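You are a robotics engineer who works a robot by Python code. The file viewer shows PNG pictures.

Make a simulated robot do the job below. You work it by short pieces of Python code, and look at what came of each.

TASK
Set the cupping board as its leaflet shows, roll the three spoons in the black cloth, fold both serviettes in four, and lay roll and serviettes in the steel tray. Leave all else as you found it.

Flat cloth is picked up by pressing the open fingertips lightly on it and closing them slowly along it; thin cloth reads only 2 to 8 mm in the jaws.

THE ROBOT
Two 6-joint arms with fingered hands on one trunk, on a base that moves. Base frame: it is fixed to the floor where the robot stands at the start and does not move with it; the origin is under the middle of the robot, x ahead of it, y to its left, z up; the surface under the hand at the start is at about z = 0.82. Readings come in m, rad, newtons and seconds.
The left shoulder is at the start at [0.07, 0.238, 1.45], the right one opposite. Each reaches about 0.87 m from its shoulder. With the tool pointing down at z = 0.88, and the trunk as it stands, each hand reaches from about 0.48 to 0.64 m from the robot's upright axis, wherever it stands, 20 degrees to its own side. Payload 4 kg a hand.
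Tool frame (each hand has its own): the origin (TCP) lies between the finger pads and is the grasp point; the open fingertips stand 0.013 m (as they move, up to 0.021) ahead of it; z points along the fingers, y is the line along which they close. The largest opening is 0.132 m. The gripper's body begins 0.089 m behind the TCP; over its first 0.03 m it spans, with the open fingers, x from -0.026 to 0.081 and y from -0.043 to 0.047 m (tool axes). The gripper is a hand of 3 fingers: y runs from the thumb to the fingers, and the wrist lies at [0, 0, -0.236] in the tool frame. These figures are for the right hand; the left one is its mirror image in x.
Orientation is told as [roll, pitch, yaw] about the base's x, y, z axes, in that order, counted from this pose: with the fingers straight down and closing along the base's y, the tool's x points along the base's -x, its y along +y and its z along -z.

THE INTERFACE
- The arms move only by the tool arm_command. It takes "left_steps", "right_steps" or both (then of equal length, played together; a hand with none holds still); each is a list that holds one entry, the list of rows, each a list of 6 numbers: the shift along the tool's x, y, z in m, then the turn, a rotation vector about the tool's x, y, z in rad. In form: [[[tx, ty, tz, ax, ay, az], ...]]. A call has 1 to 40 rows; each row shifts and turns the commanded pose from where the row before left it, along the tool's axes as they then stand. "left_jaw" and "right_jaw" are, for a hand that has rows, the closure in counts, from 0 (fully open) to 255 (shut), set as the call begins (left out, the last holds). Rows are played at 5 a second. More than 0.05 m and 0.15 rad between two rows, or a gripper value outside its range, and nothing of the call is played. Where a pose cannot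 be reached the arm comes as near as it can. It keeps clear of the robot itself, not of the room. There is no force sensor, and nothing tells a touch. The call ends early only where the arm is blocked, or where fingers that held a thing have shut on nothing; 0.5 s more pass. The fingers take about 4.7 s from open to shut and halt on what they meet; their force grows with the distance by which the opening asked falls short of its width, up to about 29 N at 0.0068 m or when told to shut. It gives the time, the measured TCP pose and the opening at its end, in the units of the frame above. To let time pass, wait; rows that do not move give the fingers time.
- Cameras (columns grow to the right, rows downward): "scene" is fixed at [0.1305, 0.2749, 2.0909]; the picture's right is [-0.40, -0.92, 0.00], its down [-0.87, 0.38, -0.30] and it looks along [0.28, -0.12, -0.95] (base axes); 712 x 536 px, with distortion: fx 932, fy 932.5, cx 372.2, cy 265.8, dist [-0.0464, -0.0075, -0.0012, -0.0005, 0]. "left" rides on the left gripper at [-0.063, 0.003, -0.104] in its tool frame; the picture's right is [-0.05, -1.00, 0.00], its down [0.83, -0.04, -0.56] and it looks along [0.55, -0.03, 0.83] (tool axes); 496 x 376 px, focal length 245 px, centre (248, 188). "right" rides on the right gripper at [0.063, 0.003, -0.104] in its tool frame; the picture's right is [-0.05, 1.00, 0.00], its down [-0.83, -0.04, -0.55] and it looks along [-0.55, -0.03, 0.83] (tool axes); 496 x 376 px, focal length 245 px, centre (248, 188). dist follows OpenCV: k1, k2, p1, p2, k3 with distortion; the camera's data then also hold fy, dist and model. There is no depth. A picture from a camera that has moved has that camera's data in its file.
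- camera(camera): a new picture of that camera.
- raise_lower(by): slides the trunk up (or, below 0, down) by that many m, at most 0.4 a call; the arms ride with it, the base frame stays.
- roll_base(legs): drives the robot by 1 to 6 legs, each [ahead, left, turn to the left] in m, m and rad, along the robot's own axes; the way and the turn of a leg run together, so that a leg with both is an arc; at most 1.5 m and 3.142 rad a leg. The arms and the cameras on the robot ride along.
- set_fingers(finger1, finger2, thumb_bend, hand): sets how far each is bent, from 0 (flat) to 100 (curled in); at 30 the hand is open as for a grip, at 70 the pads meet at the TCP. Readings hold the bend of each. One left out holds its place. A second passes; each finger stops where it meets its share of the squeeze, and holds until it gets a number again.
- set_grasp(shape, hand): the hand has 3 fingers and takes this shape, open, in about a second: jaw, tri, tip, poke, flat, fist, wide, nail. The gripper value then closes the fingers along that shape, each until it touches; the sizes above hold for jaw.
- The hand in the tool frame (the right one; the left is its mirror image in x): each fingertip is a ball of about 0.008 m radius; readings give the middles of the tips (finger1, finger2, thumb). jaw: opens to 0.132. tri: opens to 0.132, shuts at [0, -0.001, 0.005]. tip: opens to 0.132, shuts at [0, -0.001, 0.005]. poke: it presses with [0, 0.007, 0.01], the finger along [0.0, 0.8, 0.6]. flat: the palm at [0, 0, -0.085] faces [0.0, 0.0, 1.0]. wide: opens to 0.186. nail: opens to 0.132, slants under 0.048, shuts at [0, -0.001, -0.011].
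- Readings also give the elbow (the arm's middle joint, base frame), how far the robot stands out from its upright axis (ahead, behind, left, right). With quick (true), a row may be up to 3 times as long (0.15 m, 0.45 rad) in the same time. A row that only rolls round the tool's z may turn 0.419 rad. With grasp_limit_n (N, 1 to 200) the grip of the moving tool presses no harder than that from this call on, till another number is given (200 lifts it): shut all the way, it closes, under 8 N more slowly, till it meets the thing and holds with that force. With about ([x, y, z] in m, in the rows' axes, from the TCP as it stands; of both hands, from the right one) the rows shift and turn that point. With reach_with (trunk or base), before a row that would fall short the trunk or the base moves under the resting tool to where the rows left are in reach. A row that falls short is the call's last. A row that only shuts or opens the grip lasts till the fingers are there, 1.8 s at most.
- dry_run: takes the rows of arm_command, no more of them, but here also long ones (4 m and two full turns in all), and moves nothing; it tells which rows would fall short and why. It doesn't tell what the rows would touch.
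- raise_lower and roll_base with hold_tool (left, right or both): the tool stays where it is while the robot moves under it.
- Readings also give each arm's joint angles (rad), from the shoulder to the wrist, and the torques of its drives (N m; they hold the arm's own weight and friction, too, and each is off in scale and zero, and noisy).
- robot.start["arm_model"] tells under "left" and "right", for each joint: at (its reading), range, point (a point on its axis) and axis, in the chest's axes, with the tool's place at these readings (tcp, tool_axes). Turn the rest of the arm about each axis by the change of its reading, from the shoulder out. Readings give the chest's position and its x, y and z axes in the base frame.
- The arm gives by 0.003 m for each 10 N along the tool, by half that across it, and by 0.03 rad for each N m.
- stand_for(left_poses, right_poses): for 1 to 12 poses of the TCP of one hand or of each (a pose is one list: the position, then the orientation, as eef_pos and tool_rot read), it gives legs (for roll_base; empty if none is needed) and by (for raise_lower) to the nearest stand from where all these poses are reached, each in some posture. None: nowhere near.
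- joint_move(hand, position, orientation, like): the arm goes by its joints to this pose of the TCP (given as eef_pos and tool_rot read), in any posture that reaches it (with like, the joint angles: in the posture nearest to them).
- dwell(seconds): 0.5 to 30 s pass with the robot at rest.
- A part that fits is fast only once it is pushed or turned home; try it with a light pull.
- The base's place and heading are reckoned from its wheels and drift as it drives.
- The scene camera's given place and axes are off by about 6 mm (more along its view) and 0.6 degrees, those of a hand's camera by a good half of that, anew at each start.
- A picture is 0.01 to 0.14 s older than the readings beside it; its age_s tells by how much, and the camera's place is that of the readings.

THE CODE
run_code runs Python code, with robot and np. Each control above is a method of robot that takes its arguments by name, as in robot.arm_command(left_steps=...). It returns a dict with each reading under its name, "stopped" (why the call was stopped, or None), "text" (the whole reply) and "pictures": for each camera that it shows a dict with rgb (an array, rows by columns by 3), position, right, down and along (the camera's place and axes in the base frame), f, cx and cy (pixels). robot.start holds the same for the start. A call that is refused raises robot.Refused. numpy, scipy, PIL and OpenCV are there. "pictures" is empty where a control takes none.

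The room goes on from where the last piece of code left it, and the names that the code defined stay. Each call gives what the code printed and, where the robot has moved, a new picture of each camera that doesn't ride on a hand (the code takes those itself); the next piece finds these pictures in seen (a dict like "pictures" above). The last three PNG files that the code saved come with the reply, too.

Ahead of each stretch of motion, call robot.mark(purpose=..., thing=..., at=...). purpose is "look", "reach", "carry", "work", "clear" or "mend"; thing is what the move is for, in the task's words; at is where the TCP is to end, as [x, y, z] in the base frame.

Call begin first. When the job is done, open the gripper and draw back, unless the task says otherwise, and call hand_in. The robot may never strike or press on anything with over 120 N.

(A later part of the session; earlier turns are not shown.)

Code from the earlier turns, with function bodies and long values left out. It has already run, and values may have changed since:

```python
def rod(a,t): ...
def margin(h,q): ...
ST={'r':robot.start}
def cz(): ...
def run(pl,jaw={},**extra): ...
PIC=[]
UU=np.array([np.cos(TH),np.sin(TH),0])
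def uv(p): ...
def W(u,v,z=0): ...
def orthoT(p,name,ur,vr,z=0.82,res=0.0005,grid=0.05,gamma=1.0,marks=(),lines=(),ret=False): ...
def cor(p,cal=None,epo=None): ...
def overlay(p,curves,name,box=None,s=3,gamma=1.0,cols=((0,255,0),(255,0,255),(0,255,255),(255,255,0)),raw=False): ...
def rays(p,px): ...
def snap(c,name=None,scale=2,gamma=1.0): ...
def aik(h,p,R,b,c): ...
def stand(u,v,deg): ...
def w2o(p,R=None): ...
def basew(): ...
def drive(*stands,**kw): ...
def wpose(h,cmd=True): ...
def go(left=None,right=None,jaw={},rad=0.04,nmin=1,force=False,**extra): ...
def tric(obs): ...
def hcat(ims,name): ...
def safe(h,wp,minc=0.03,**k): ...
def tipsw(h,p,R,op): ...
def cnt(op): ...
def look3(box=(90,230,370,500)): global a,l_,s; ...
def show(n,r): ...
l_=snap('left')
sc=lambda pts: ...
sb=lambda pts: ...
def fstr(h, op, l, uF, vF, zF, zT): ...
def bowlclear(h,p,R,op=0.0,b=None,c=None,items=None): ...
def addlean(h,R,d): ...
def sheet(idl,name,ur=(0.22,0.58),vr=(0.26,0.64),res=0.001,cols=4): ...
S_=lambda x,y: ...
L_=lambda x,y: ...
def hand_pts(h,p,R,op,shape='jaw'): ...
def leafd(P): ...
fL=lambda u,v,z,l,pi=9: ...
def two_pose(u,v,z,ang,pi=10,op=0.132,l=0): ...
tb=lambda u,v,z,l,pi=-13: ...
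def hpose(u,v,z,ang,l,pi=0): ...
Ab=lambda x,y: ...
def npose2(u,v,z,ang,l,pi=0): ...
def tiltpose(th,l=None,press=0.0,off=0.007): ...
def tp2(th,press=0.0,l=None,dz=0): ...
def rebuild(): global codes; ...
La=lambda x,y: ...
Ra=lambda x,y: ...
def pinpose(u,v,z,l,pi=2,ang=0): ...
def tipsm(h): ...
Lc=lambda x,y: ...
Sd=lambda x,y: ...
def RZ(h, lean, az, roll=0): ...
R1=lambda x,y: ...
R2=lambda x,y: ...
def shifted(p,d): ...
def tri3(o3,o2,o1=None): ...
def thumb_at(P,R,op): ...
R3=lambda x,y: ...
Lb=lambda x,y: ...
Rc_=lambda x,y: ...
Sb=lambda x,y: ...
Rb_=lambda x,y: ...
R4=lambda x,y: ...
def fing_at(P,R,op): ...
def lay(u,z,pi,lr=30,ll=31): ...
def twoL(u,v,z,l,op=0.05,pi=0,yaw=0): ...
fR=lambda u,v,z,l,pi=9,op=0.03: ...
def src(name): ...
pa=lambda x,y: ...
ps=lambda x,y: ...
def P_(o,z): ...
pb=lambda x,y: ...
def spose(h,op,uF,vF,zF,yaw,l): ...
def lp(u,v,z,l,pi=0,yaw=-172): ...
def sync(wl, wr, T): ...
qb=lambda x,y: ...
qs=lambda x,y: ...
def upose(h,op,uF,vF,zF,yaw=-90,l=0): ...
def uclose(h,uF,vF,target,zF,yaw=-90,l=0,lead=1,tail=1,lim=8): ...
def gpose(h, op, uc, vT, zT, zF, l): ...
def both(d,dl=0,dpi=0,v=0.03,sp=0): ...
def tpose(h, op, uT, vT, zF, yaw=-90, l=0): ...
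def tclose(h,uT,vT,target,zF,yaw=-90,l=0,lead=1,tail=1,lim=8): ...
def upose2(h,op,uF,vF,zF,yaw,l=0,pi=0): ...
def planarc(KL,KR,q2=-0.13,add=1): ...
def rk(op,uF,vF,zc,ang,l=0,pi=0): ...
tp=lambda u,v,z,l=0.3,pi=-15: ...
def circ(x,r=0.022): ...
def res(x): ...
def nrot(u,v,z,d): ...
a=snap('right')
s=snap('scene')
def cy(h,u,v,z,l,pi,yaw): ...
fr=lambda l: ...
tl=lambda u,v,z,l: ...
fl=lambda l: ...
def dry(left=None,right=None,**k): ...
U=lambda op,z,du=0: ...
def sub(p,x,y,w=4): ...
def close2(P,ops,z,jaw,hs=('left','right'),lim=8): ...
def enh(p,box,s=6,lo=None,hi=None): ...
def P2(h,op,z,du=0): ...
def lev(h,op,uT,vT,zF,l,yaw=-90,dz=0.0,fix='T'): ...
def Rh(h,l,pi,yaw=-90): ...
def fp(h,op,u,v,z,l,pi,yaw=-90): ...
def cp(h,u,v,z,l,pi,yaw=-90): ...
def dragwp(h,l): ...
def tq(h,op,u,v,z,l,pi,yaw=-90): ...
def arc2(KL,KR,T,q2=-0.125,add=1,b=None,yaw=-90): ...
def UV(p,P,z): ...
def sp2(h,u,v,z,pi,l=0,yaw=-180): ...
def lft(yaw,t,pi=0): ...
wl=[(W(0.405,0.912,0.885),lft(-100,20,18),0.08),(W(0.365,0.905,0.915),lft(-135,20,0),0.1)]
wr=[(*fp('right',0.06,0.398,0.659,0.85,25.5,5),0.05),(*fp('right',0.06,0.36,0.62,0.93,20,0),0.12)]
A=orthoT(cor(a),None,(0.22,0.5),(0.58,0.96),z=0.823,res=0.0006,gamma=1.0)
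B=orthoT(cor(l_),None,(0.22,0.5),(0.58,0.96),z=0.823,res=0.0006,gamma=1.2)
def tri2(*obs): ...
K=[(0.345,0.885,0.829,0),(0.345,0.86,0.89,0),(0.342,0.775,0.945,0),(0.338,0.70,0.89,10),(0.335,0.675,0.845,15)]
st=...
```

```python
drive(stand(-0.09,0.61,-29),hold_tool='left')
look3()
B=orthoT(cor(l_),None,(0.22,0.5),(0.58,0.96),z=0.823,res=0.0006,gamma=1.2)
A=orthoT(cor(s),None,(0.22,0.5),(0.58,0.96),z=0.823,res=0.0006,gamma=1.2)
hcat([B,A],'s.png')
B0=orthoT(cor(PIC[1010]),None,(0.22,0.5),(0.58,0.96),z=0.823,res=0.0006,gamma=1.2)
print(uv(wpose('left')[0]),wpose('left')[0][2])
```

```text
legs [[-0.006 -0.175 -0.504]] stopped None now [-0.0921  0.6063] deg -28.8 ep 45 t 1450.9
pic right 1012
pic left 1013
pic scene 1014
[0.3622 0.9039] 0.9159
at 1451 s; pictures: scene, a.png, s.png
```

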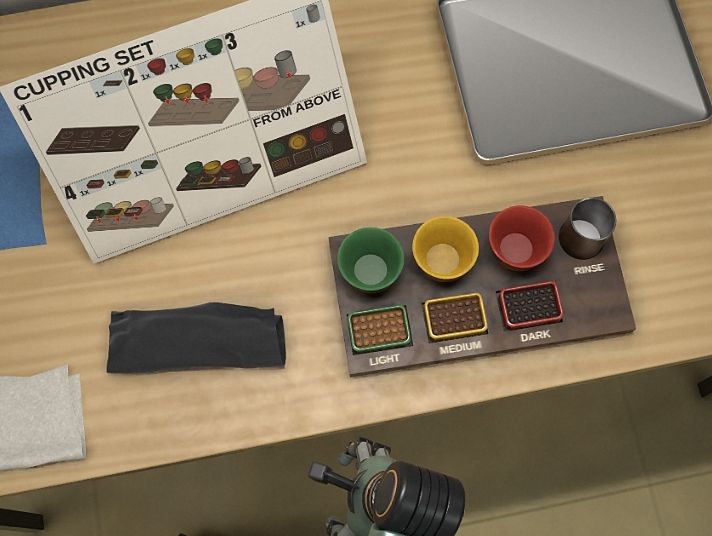

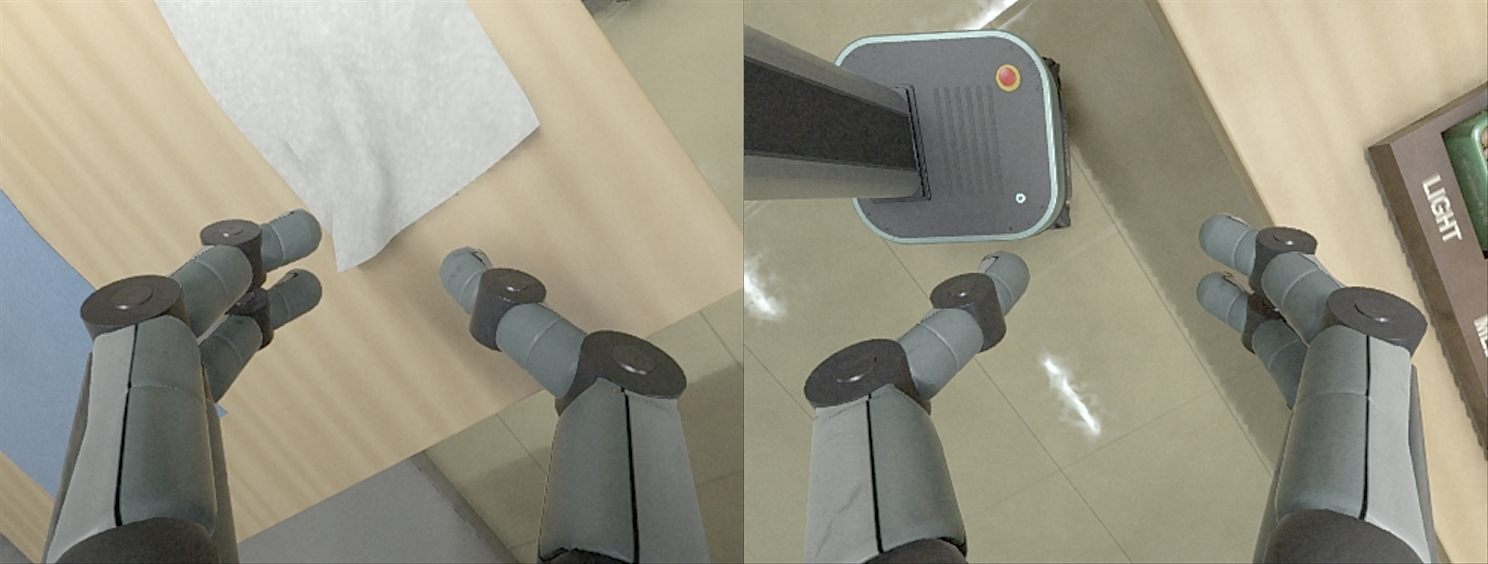

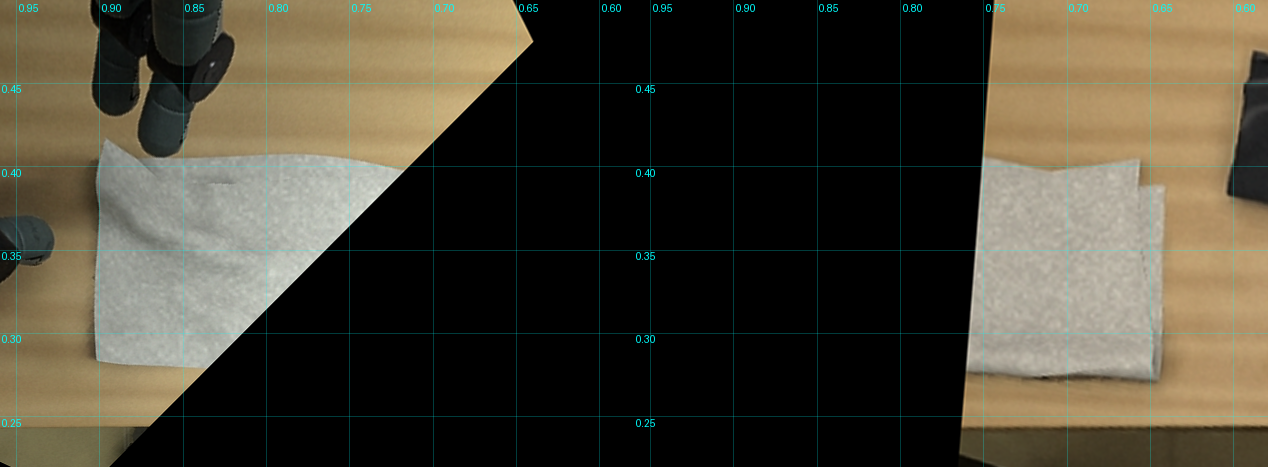

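```python
op=0.030
P0=upose('left',op,0.345,0.867,0.845,-180,0)
wl=[(W(0.352,0.896,0.895),lft(-165,7),0.1),(*P0,0.06)]
safe('left',wl,0.03,op=0.03,rad=0.02)
r=go(left=wl,rad=0.02,jaw={'left':cnt(op)},grasp_limit_n=10)
print(tipsm('left'))
l_=snap('left'); overlay(l_,[],'a.png',s=2.4,gamma=0.9)
orthoT(cor(l_),'s.png',(0.24,0.46),(0.80,0.96),z=0.823,res=0.00025,grid=0.01,gamma=1.2)
```

```text
left rows 9 margin 0.16 leaflet (0.286, 'f1', [0.345, 0.89])
  left at [0.4823 0.8444 0.858 ] err mm [ 0.2 -0.8  0. ] deg 0.16 open 0.0288 bend [61.0, 61.0, 61.0] cz 1.4559
[(0.333, 0.8664, 0.8532), (0.3568, 0.8662, 0.8525), (0.3455, 0.9137, 0.8544)]
pic left 1015
at 1453 s; pictures: scene, a.png, s.png
```

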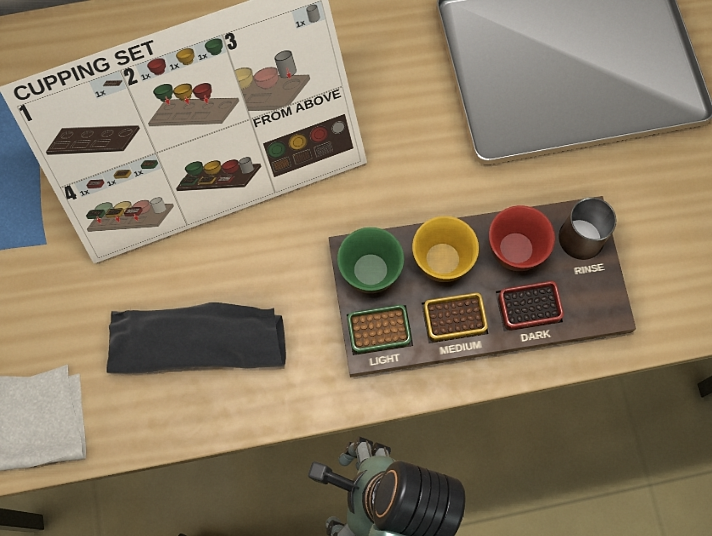

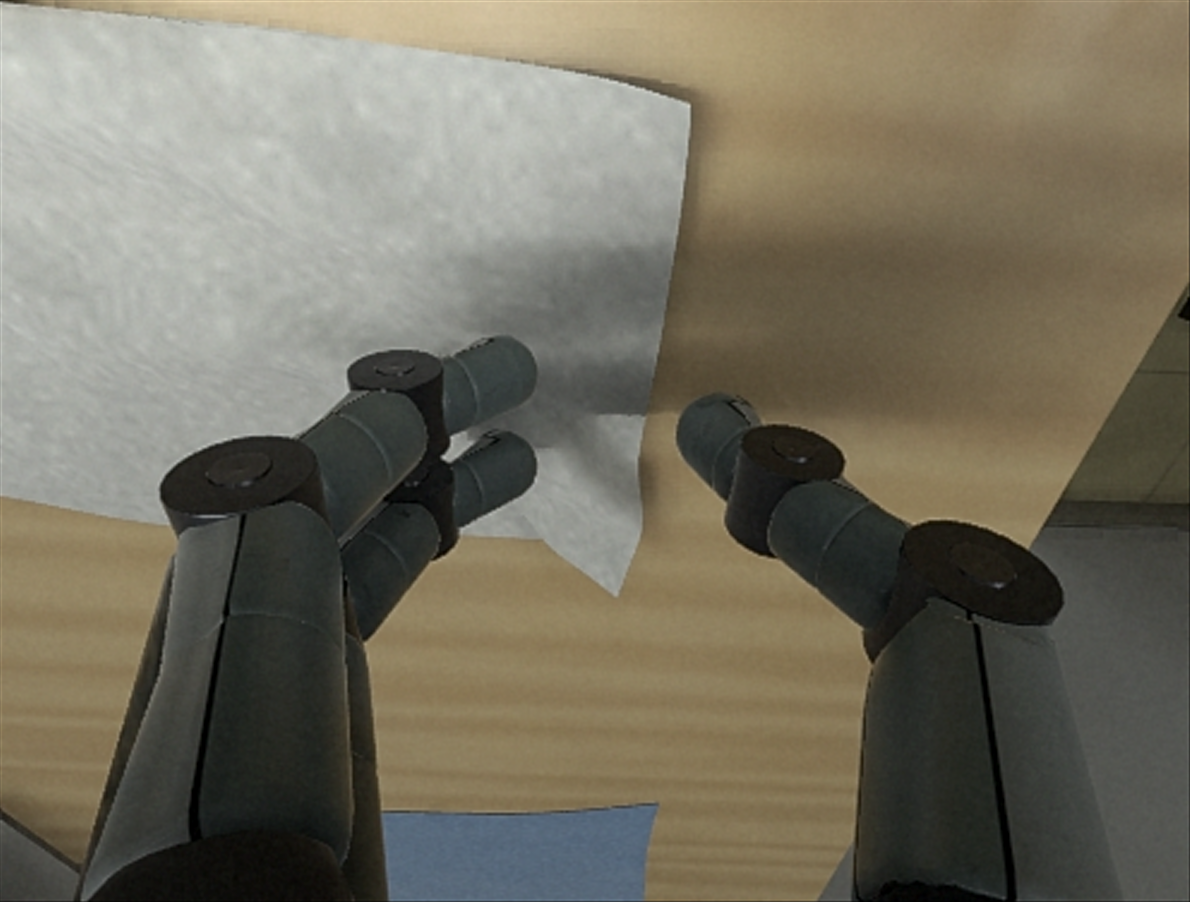

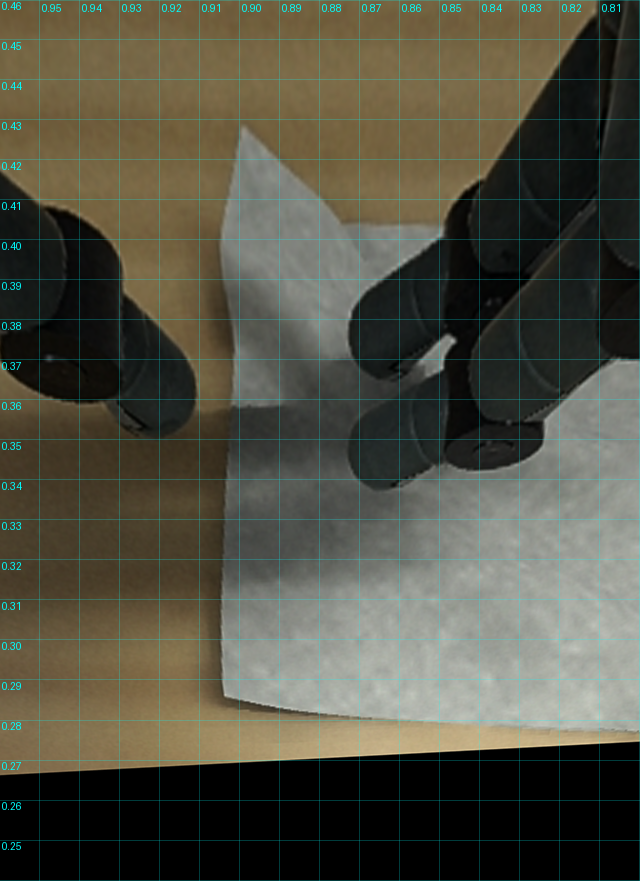

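```python
go(left=[(*upose('left',op,0.345,0.867,0.830,-180,0),0.04),(*upose('left',op,0.345,0.867,0.8208,-180,0),0.02)],rad=0.003)
l1=snap('left'); print(tipsm('left'))
robot.mark(purpose='work',thing='white serviette',at=[float(x) for x in w2o(W(0.345,0.876,0.833))])
def uclose2(h,u,vF0,vF1,target,zF,yaw,l=0,lead=1,tail=1,lim=10):
    o0=ST['r'][h+'_opening']; n=int(np.ceil((o0-target)/0.0056)); pl=[]
    for k in range(1,n+tail+1):
        t=min(1,k/n); pl.append(w2o(*upose(h,max(target,o0-0.0056*(k+lead)),u,vF0+(vF1-vF0)*t,zF,yaw,l)))
    return run({h:pl},{h:cnt(target) if target>0 else 255},grasp_limit_n=lim)
uclose2('left',0.345,0.867,0.874,0.015,0.8205,-180)
l2=snap('left'); print(tipsm('left'))
hcat([overlay(k,[],None,box=(100,20,400,300),s=2.6,gamma=0.9) for k in (l1,l2)],'a.png')
```

```text
left at [0.4816 0.8449 0.8353] err mm [-0.5 -0.3  1.5] deg 0.20 open 0.029 bend [61.0, 61.0, 61.0] cz 1.4561
pic left 1016
[(0.3322, 0.8667, 0.8306), (0.356, 0.8666, 0.8298), (0.3447, 0.9141, 0.8317)]
  left at [0.482  0.8438 0.8346] err mm [ 0.  -0.9  1.1] deg 0.25 open 0.0099 bend [69.0, 68.0, 68.0] cz 1.4559
pic left 1017
[(0.3331, 0.878, 0.8314), (0.3574, 0.8767, 0.83), (0.3443, 0.8996, 0.8317)]
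at 1456 s; pictures: scene, a.png
```

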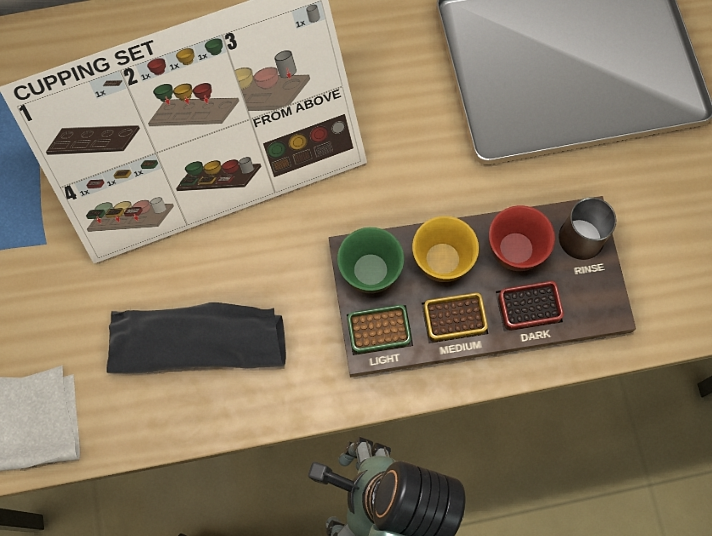

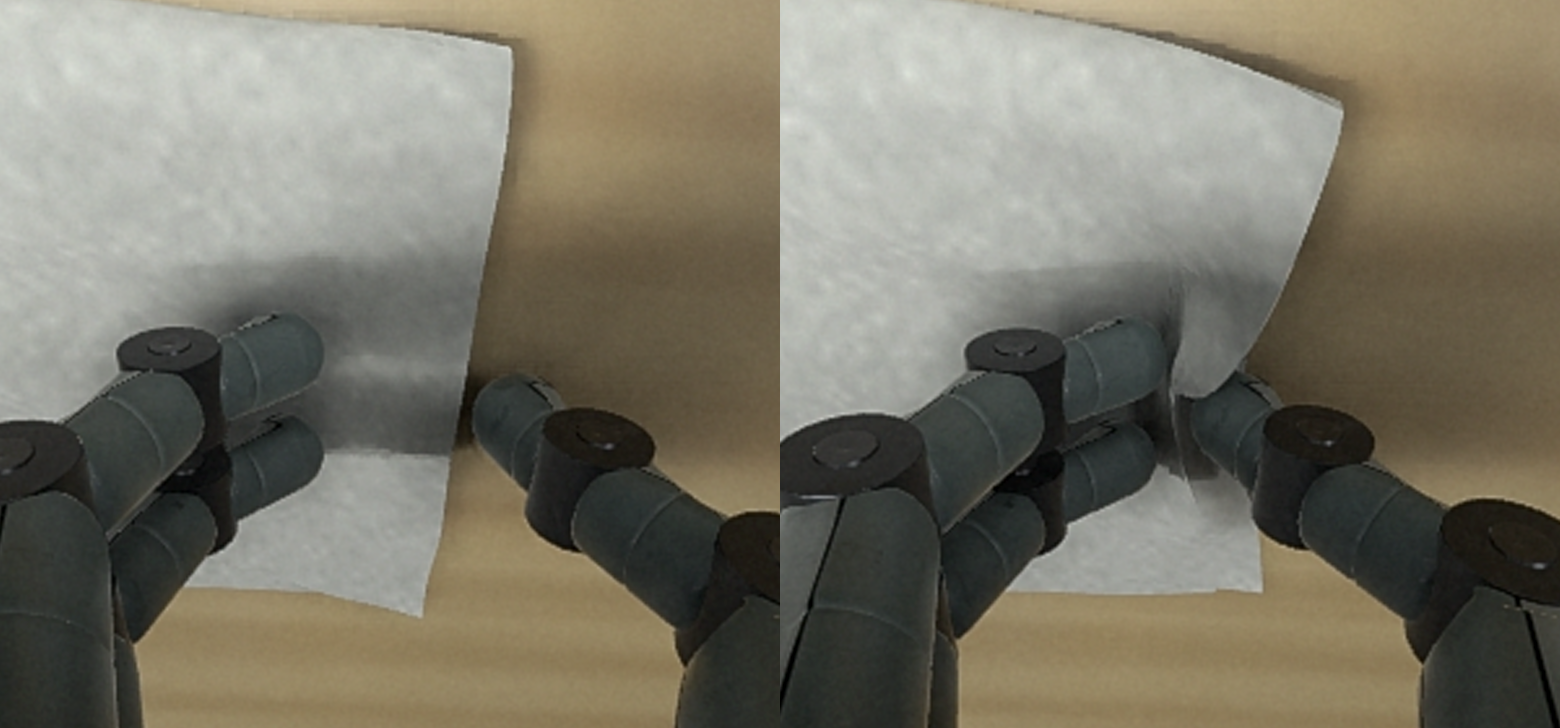

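```python
uclose2('left',0.345,0.874,0.879,0.0,0.8207,-180,tail=2,lim=12)
l1=snap('left'); print(tipsm('left'))
p,R=wpose('left'); c=p+0.004*R[:,2]; print(uv(c),c[2])
go(left=[(*sp2('left',0.345,uv(c)[1]-0.004,0.858,0),0.04)])
l2=snap('left'); print(tipsm('left'))
hcat([overlay(k,[],None,box=(100,0,400,300),s=2.6,gamma=0.9) for k in (l1,l2)],'a.png')
```

```text
left at [0.4814 0.8409 0.834 ] err mm [-0.2 -1.3  0.3] deg 0.25 open 0.0033 bend [71.0, 71.0, 72.0] cz 1.4559
pic left 1018
[(0.333, 0.8784, 0.8294), (0.3575, 0.8776, 0.8299), (0.3455, 0.8907, 0.8319)]
[0.345 0.887] 0.8297
  left at [0.4807 0.8368 0.8619] err mm [-0.4 -1.4 -0.1] deg 0.25 open 0.0024 bend [71.0, 71.0, 72.0] cz 1.4559
pic left 1019
[(0.3329, 0.8743, 0.8573), (0.3568, 0.875, 0.8581), (0.3454, 0.8865, 0.8598)]
at 1459 s; pictures: scene, a.png
```

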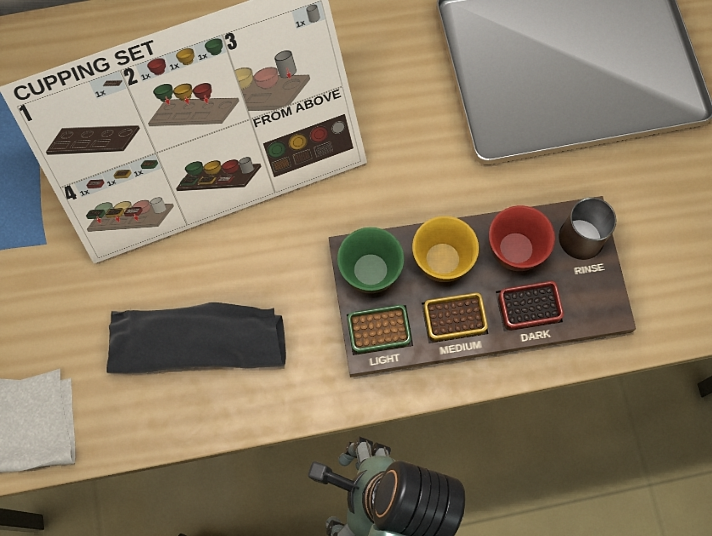

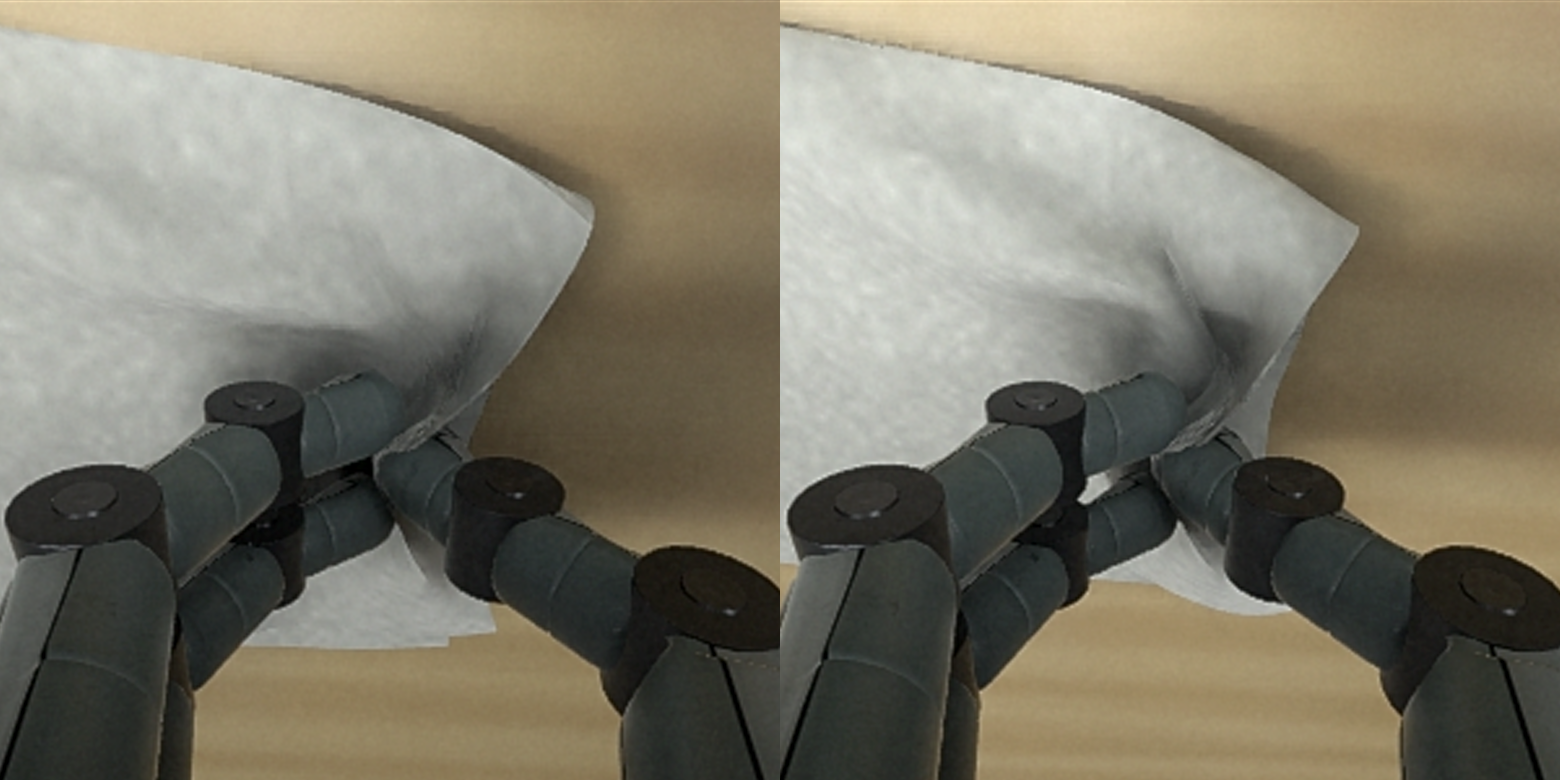

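```python
robot.mark(purpose='mend',thing='white serviette',at=[float(x) for x in w2o(W(0.345,0.895,0.845))])
go(left=[(*sp2('left',0.345,0.886,0.842,0),0.04)])
go(left=[(*sp2('left',0.345,0.896,0.848,-3),0.008)],jaw={'left':cnt(0.040)},nmin=8)
l_=snap('left'); s=snap('scene'); print(tipsm('left'))
overlay(l_,[],'a.png',s=2.4,gamma=0.9)
orthoT(cor(l_),'s.png',(0.24,0.46),(0.80,0.96),z=0.823,res=0.00025,grid=0.01,gamma=1.2)
```

```text
left at [0.4816 0.8403 0.8455] err mm [ 0.1 -0.9 -0.5] deg 0.25 open 0.0024 bend [71.0, 71.0, 72.0] cz 1.4559
  left at [0.483  0.8504 0.8522] err mm [ 0.1 -0.9  0.2] deg 0.44 open 0.0405 bend [58.0, 58.0, 58.0] cz 1.4559
pic left 1020
pic scene 1021
[(0.3337, 0.8676, 0.8488), (0.358, 0.8676, 0.8485), (0.3453, 0.9243, 0.8469)]
at 1462 s; pictures: scene, a.png, s.png
```

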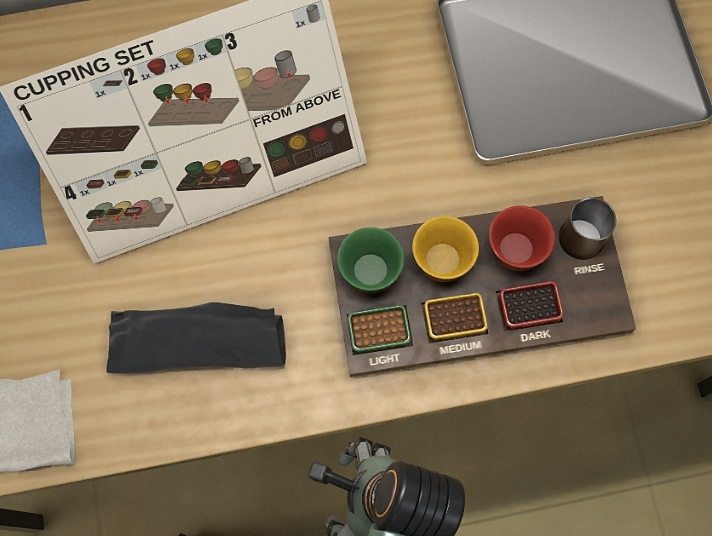

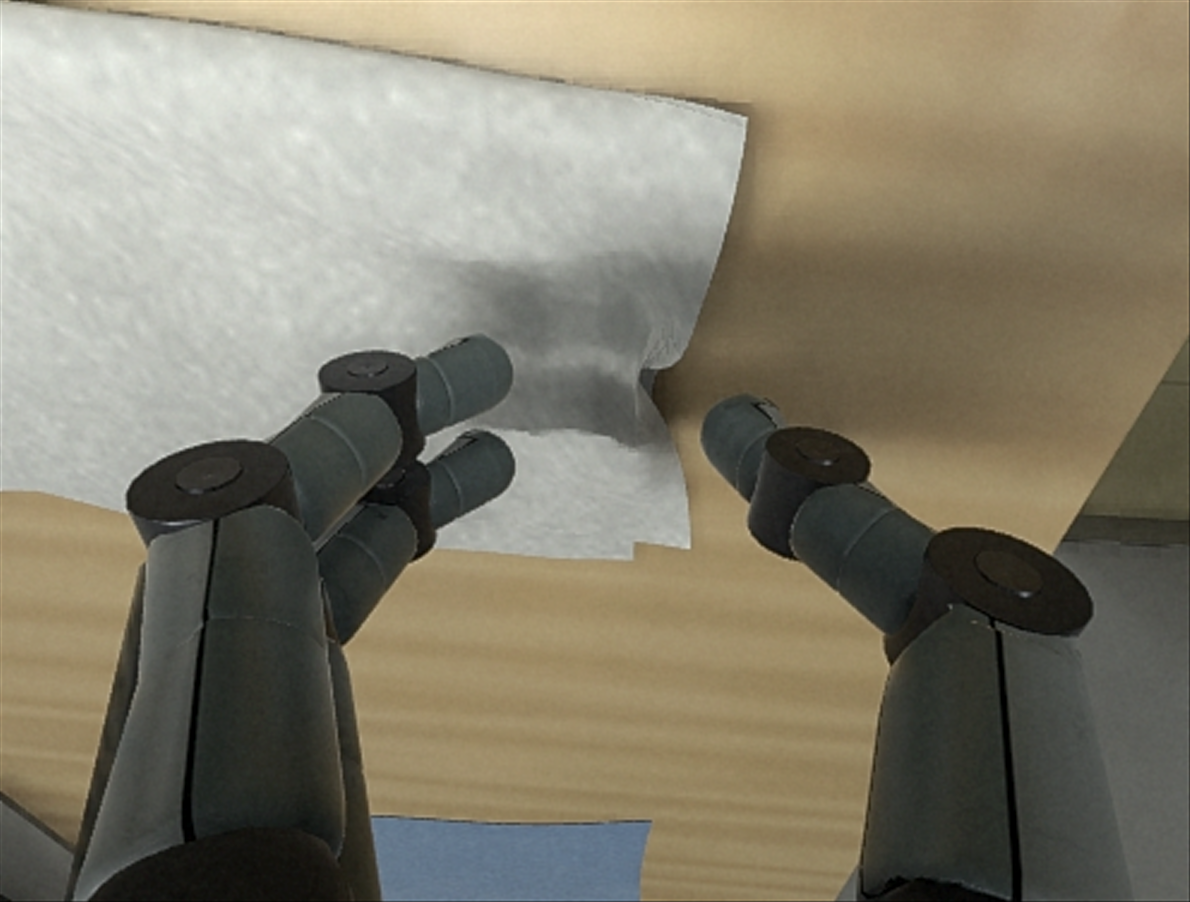

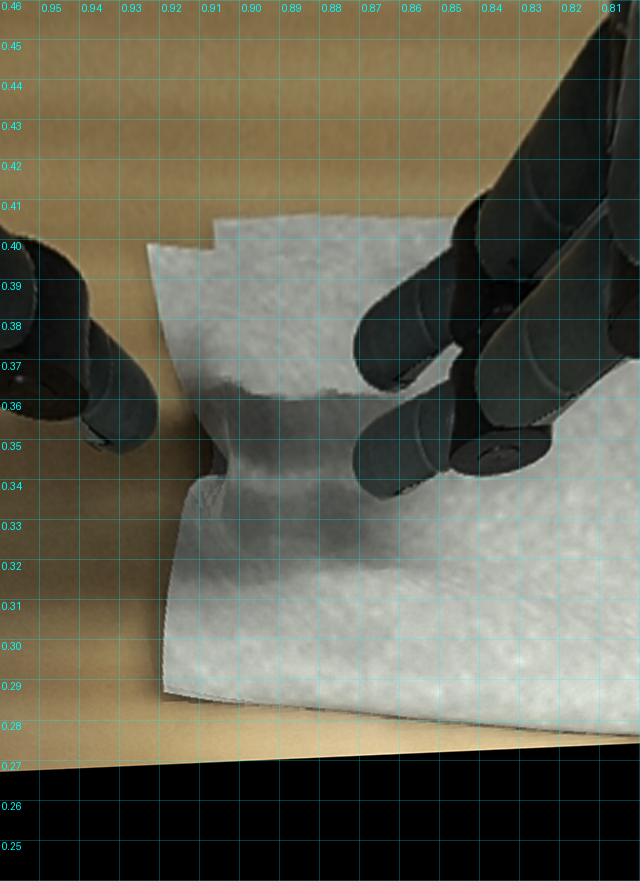

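```python
def gp2(h,op,u,v,zF,dz,yaw,l=0,cap=8):
    d=op+0.017; pi=-min(cap,np.degrees(np.arcsin((0.0008-dz)/d)))
    R=Rh(h,l,pi,yaw); T=tipsw(h,np.zeros(3),R,op); return W(u,v,zF)-(T[0]+T[1])/2,R
def gclose(h,F0,F1,target,zF,dz,yaw,l=0,lead=1,tail=1,lim=12):
    o0=ST['r'][h+'_opening']; n=int(np.ceil((o0-target)/0.0056)); pl=[]
    for k in range(1,n+tail+1):
        t=min(1,k/n); F=np.array(F0)*(1-t)+np.array(F1)*t; pl.append(w2o(*gp2(h,max(target,o0-0.0056*(k+lead)),*F,zF,dz,yaw,l)))
    return run({h:pl},{h:cnt(target) if target>0 else 255},grasp_limit_n=lim)
robot.mark(purpose='work',thing='white serviette',at=[float(x) for x in w2o(W(0.345,0.88,0.833))])
op=0.0405
go(left=[(*gp2('left',op,0.345,0.867,0.836,-0.002,-180),0.04),(*gp2('left',op,0.345,0.867,0.8288,-0.002,-180),0.02)],rad=0.003,grasp_limit_n=12)
l1=snap('left'); print(tipsm('left'))
gclose('left',(0.345,0.867),(0.345,0.869),0.018,0.8288,-0.002,-180)
l2=snap('left'); print(tipsm('left'))
hcat([overlay(k,[],None,box=(100,20,400,300),s=2.6,gamma=0.8) for k in (l1,l2)],'a.png')
```

```text
left at [0.4825 0.8497 0.8353] err mm [-0.3 -0.9  2.9] deg 0.53 open 0.0409 bend [58.0, 58.0, 58.0] cz 1.4561
pic left 1022
[(0.3333, 0.8668, 0.8317), (0.3576, 0.8668, 0.8315), (0.345, 0.9236, 0.8301)]
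  left at [0.4817 0.8404 0.8331] err mm [ 0.2 -1.1  0.7] deg 0.33 open 0.0119 bend [70.0, 70.0, 68.0] cz 1.4559
pic left 1023
[(0.3336, 0.8754, 0.8317), (0.3574, 0.8757, 0.8313), (0.3449, 0.8943, 0.8314)]
at 1465 s; pictures: scene, a.png
```

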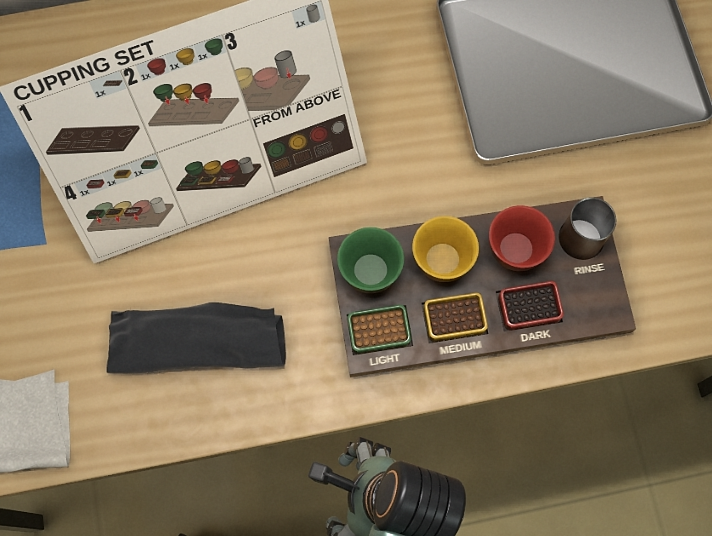

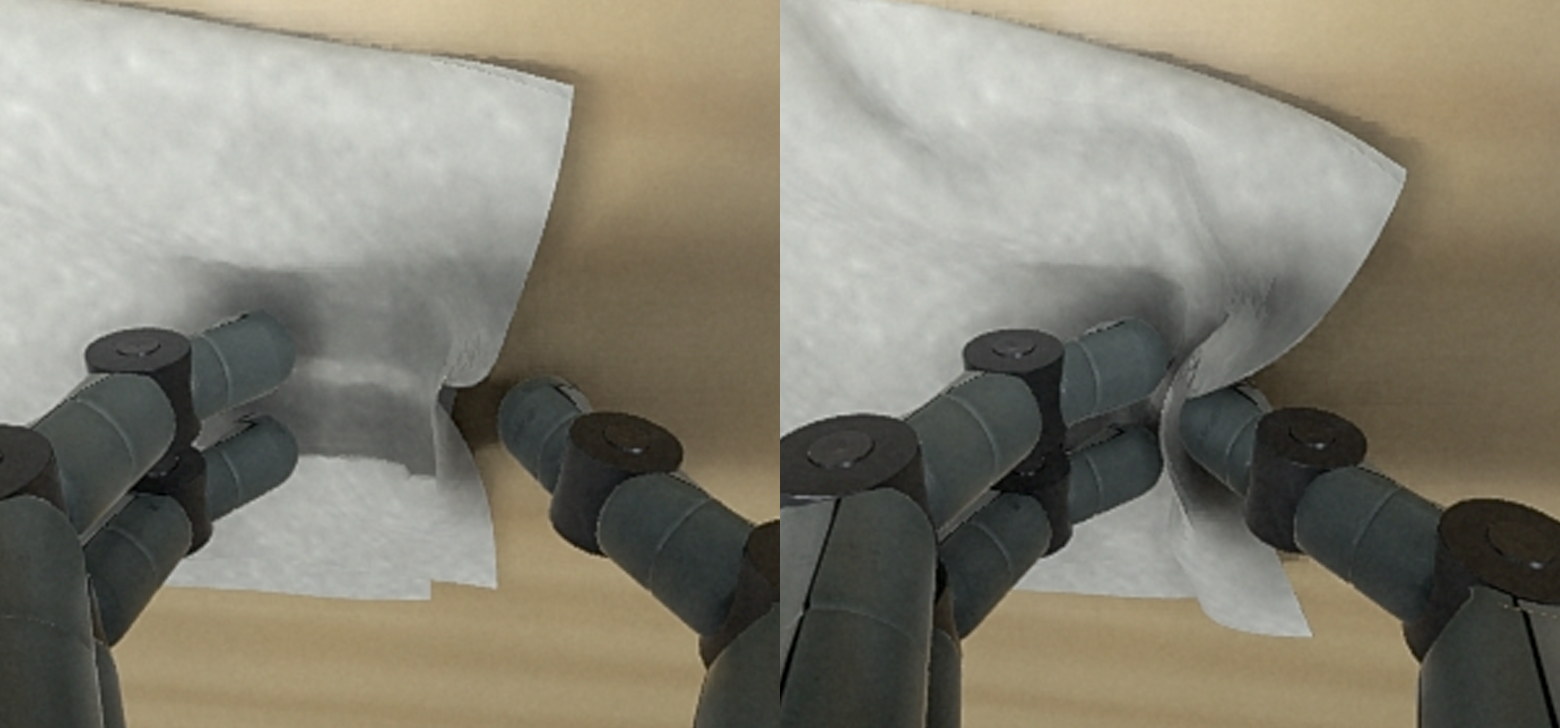

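```python
gclose('left',(0.345,0.873),(0.345,0.876),0.0,0.8292,-0.002,-180,tail=2,lim=14)
l1=snap('left'); print(tipsm('left'))
p,R=wpose('left'); c=p+0.004*R[:,2]; print(uv(c),c[2])
go(left=[(*sp2('left',0.345,uv(c)[1]-0.004,0.860,-6),0.04)])
l2=snap('left'); print(tipsm('left'))
hcat([overlay(k,[],None,box=(100,0,400,300),s=2.6,gamma=0.8) for k in (l1,l2)],'a.png')
```

```text
left at [0.4808 0.839  0.8338] err mm [-0.5 -0.8  0.8] deg 0.24 open 0.0057 bend [70.0, 71.0, 69.0] cz 1.4559
pic left 1024
[(0.3328, 0.8746, 0.8311), (0.3559, 0.8749, 0.831), (0.3443, 0.8903, 0.8312)]
[0.345  0.8841] 0.829076883261061
  left at [0.4808 0.8344 0.8636] err mm [ 0.1 -1.3 -0.4] deg 0.27 open 0.0055 bend [70.0, 71.0, 69.0] cz 1.4559
pic left 1025
[(0.3336, 0.8712, 0.8608), (0.3568, 0.8715, 0.8602), (0.345, 0.8859, 0.8612)]
at 1468 s; pictures: scene, a.png
```

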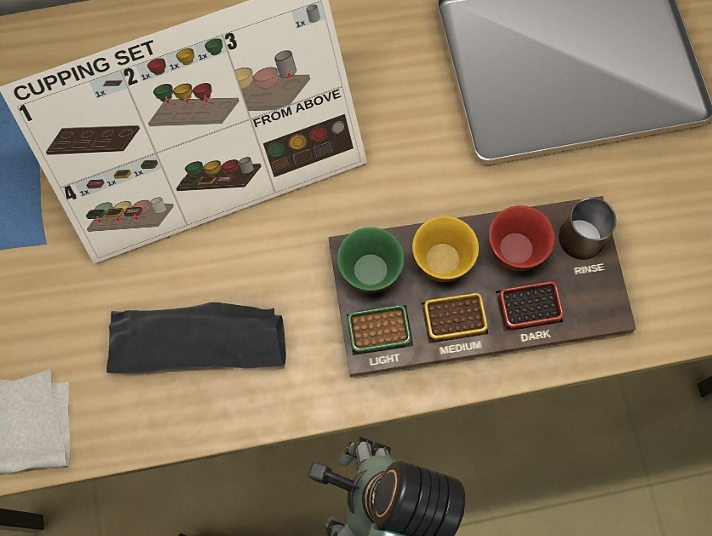

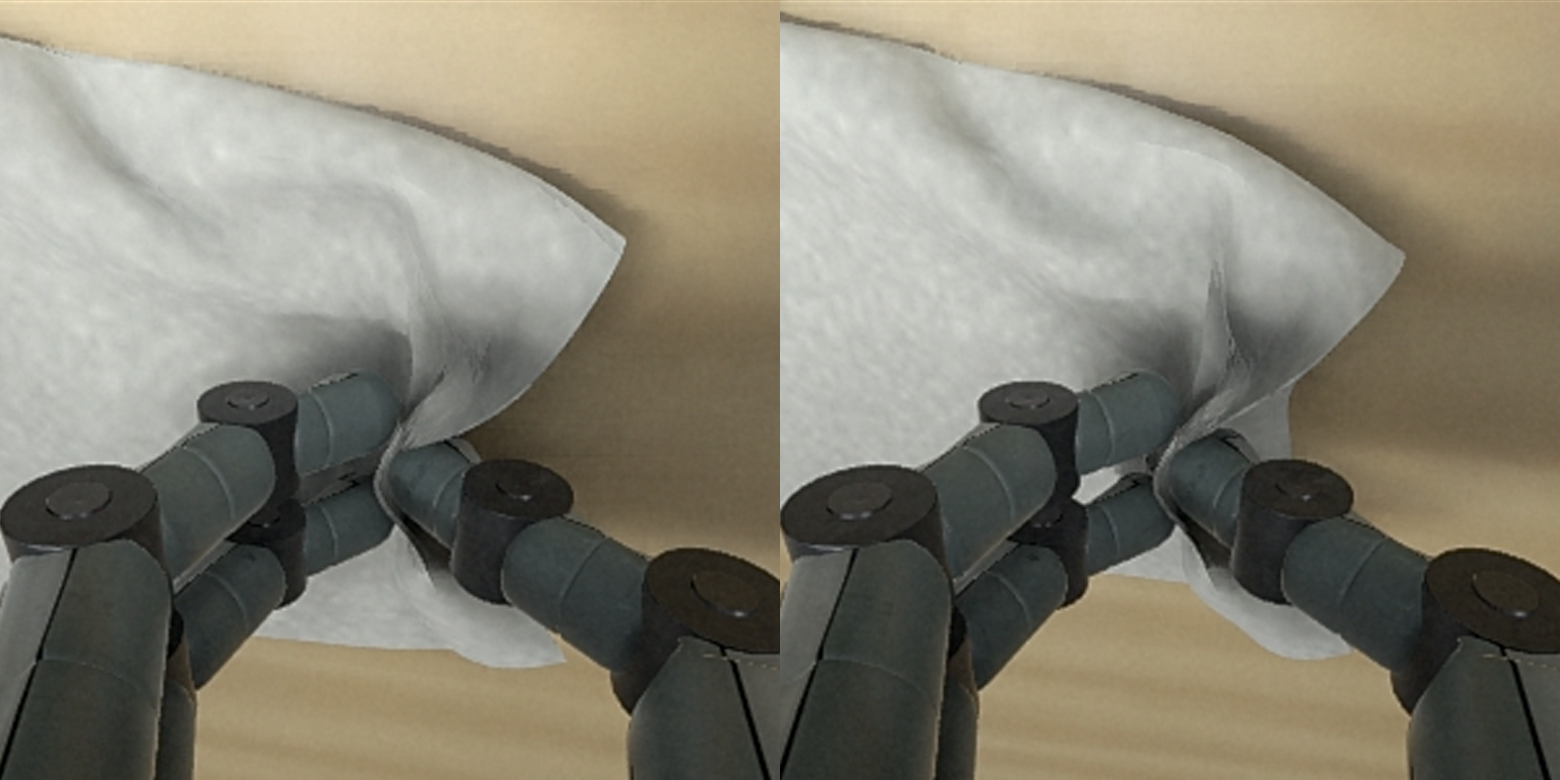

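```python
hcat([overlay(k,[],None,box=(220,110,350,270),s=6,gamma=0.7) for k in (l1,l2)],'a.png')
for z in (0.822,0.835,0.85): print(z,UV(l2,[(296,150),(296,172),(340,98),(318,251)],z))
```

```text
0.822 [(0.343, 0.904), (0.359, 0.906), (0.31, 0.922), (0.43, 0.935)]
0.835 [(0.338, 0.902), (0.352, 0.904), (0.308, 0.919), (0.416, 0.931)]
0.85 [(0.331, 0.9), (0.344, 0.902), (0.304, 0.915), (0.401, 0.925)]
at 1468 s; pictures: a.png
```

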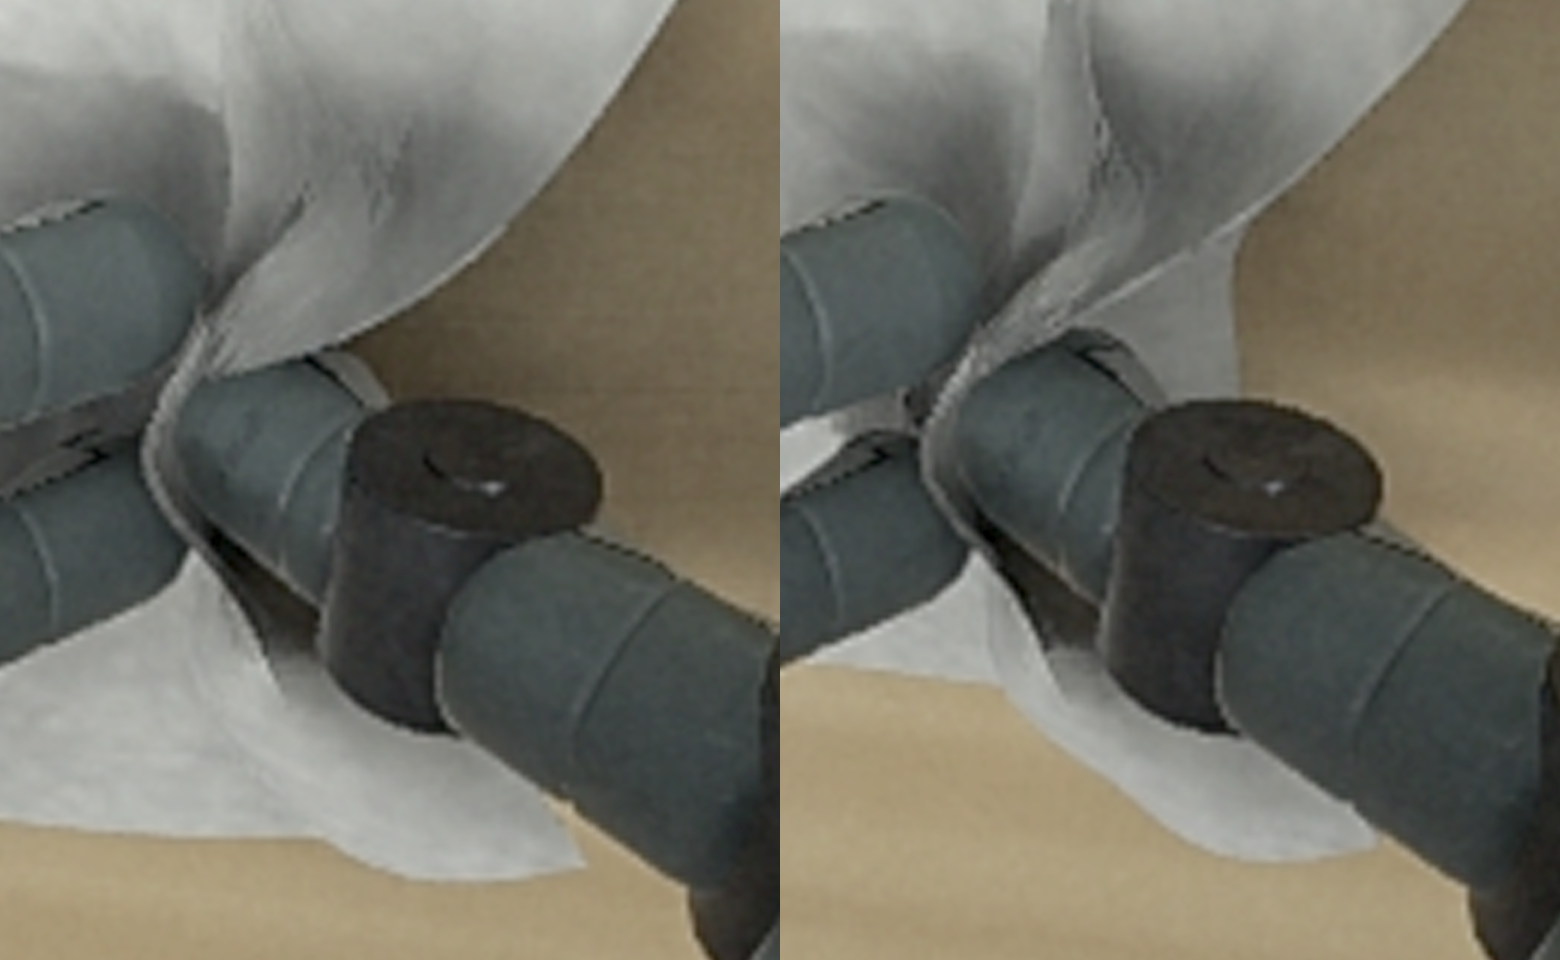

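```python
robot.mark(purpose='mend',thing='white serviette',at=[float(x) for x in w2o(W(0.345,0.885,0.848))])
go(left=[(*sp2('left',0.345,0.880,0.843,-4),0.04)])
go(left=[(*sp2('left',0.345,0.888,0.848,-2),0.005)],jaw={'left':cnt(0.066)},nmin=12)
l_=snap('left'); s=snap('scene'); print(tipsm('left'))
overlay(l_,[],'a.png',s=2.4,gamma=0.9)
hcat([orthoT(cor(l_),None,(0.24,0.46),(0.78,0.96),z=0.823,res=0.0003,grid=0.01,gamma=1.2),orthoT(cor(s),None,(0.24,0.46),(0.62,0.78),z=0.823,res=0.0003,grid=0.01,gamma=1.2)],'s.png')
```

```text
left at [0.4803 0.8341 0.8464] err mm [-0.4 -1.4 -0.6] deg 0.19 open 0.0055 bend [70.0, 71.0, 69.0] cz 1.4559
  left at [0.4822 0.8421 0.8511] err mm [ 0.4 -1.2 -0.9] deg 0.20 open 0.0658 bend [50.0, 50.0, 50.0] cz 1.4559
pic left 1026
pic scene 1027
[(0.3337, 0.8455, 0.8469), (0.3571, 0.846, 0.8485), (0.3456, 0.9295, 0.8448)]
at 1472 s; pictures: scene, a.png, s.png
```

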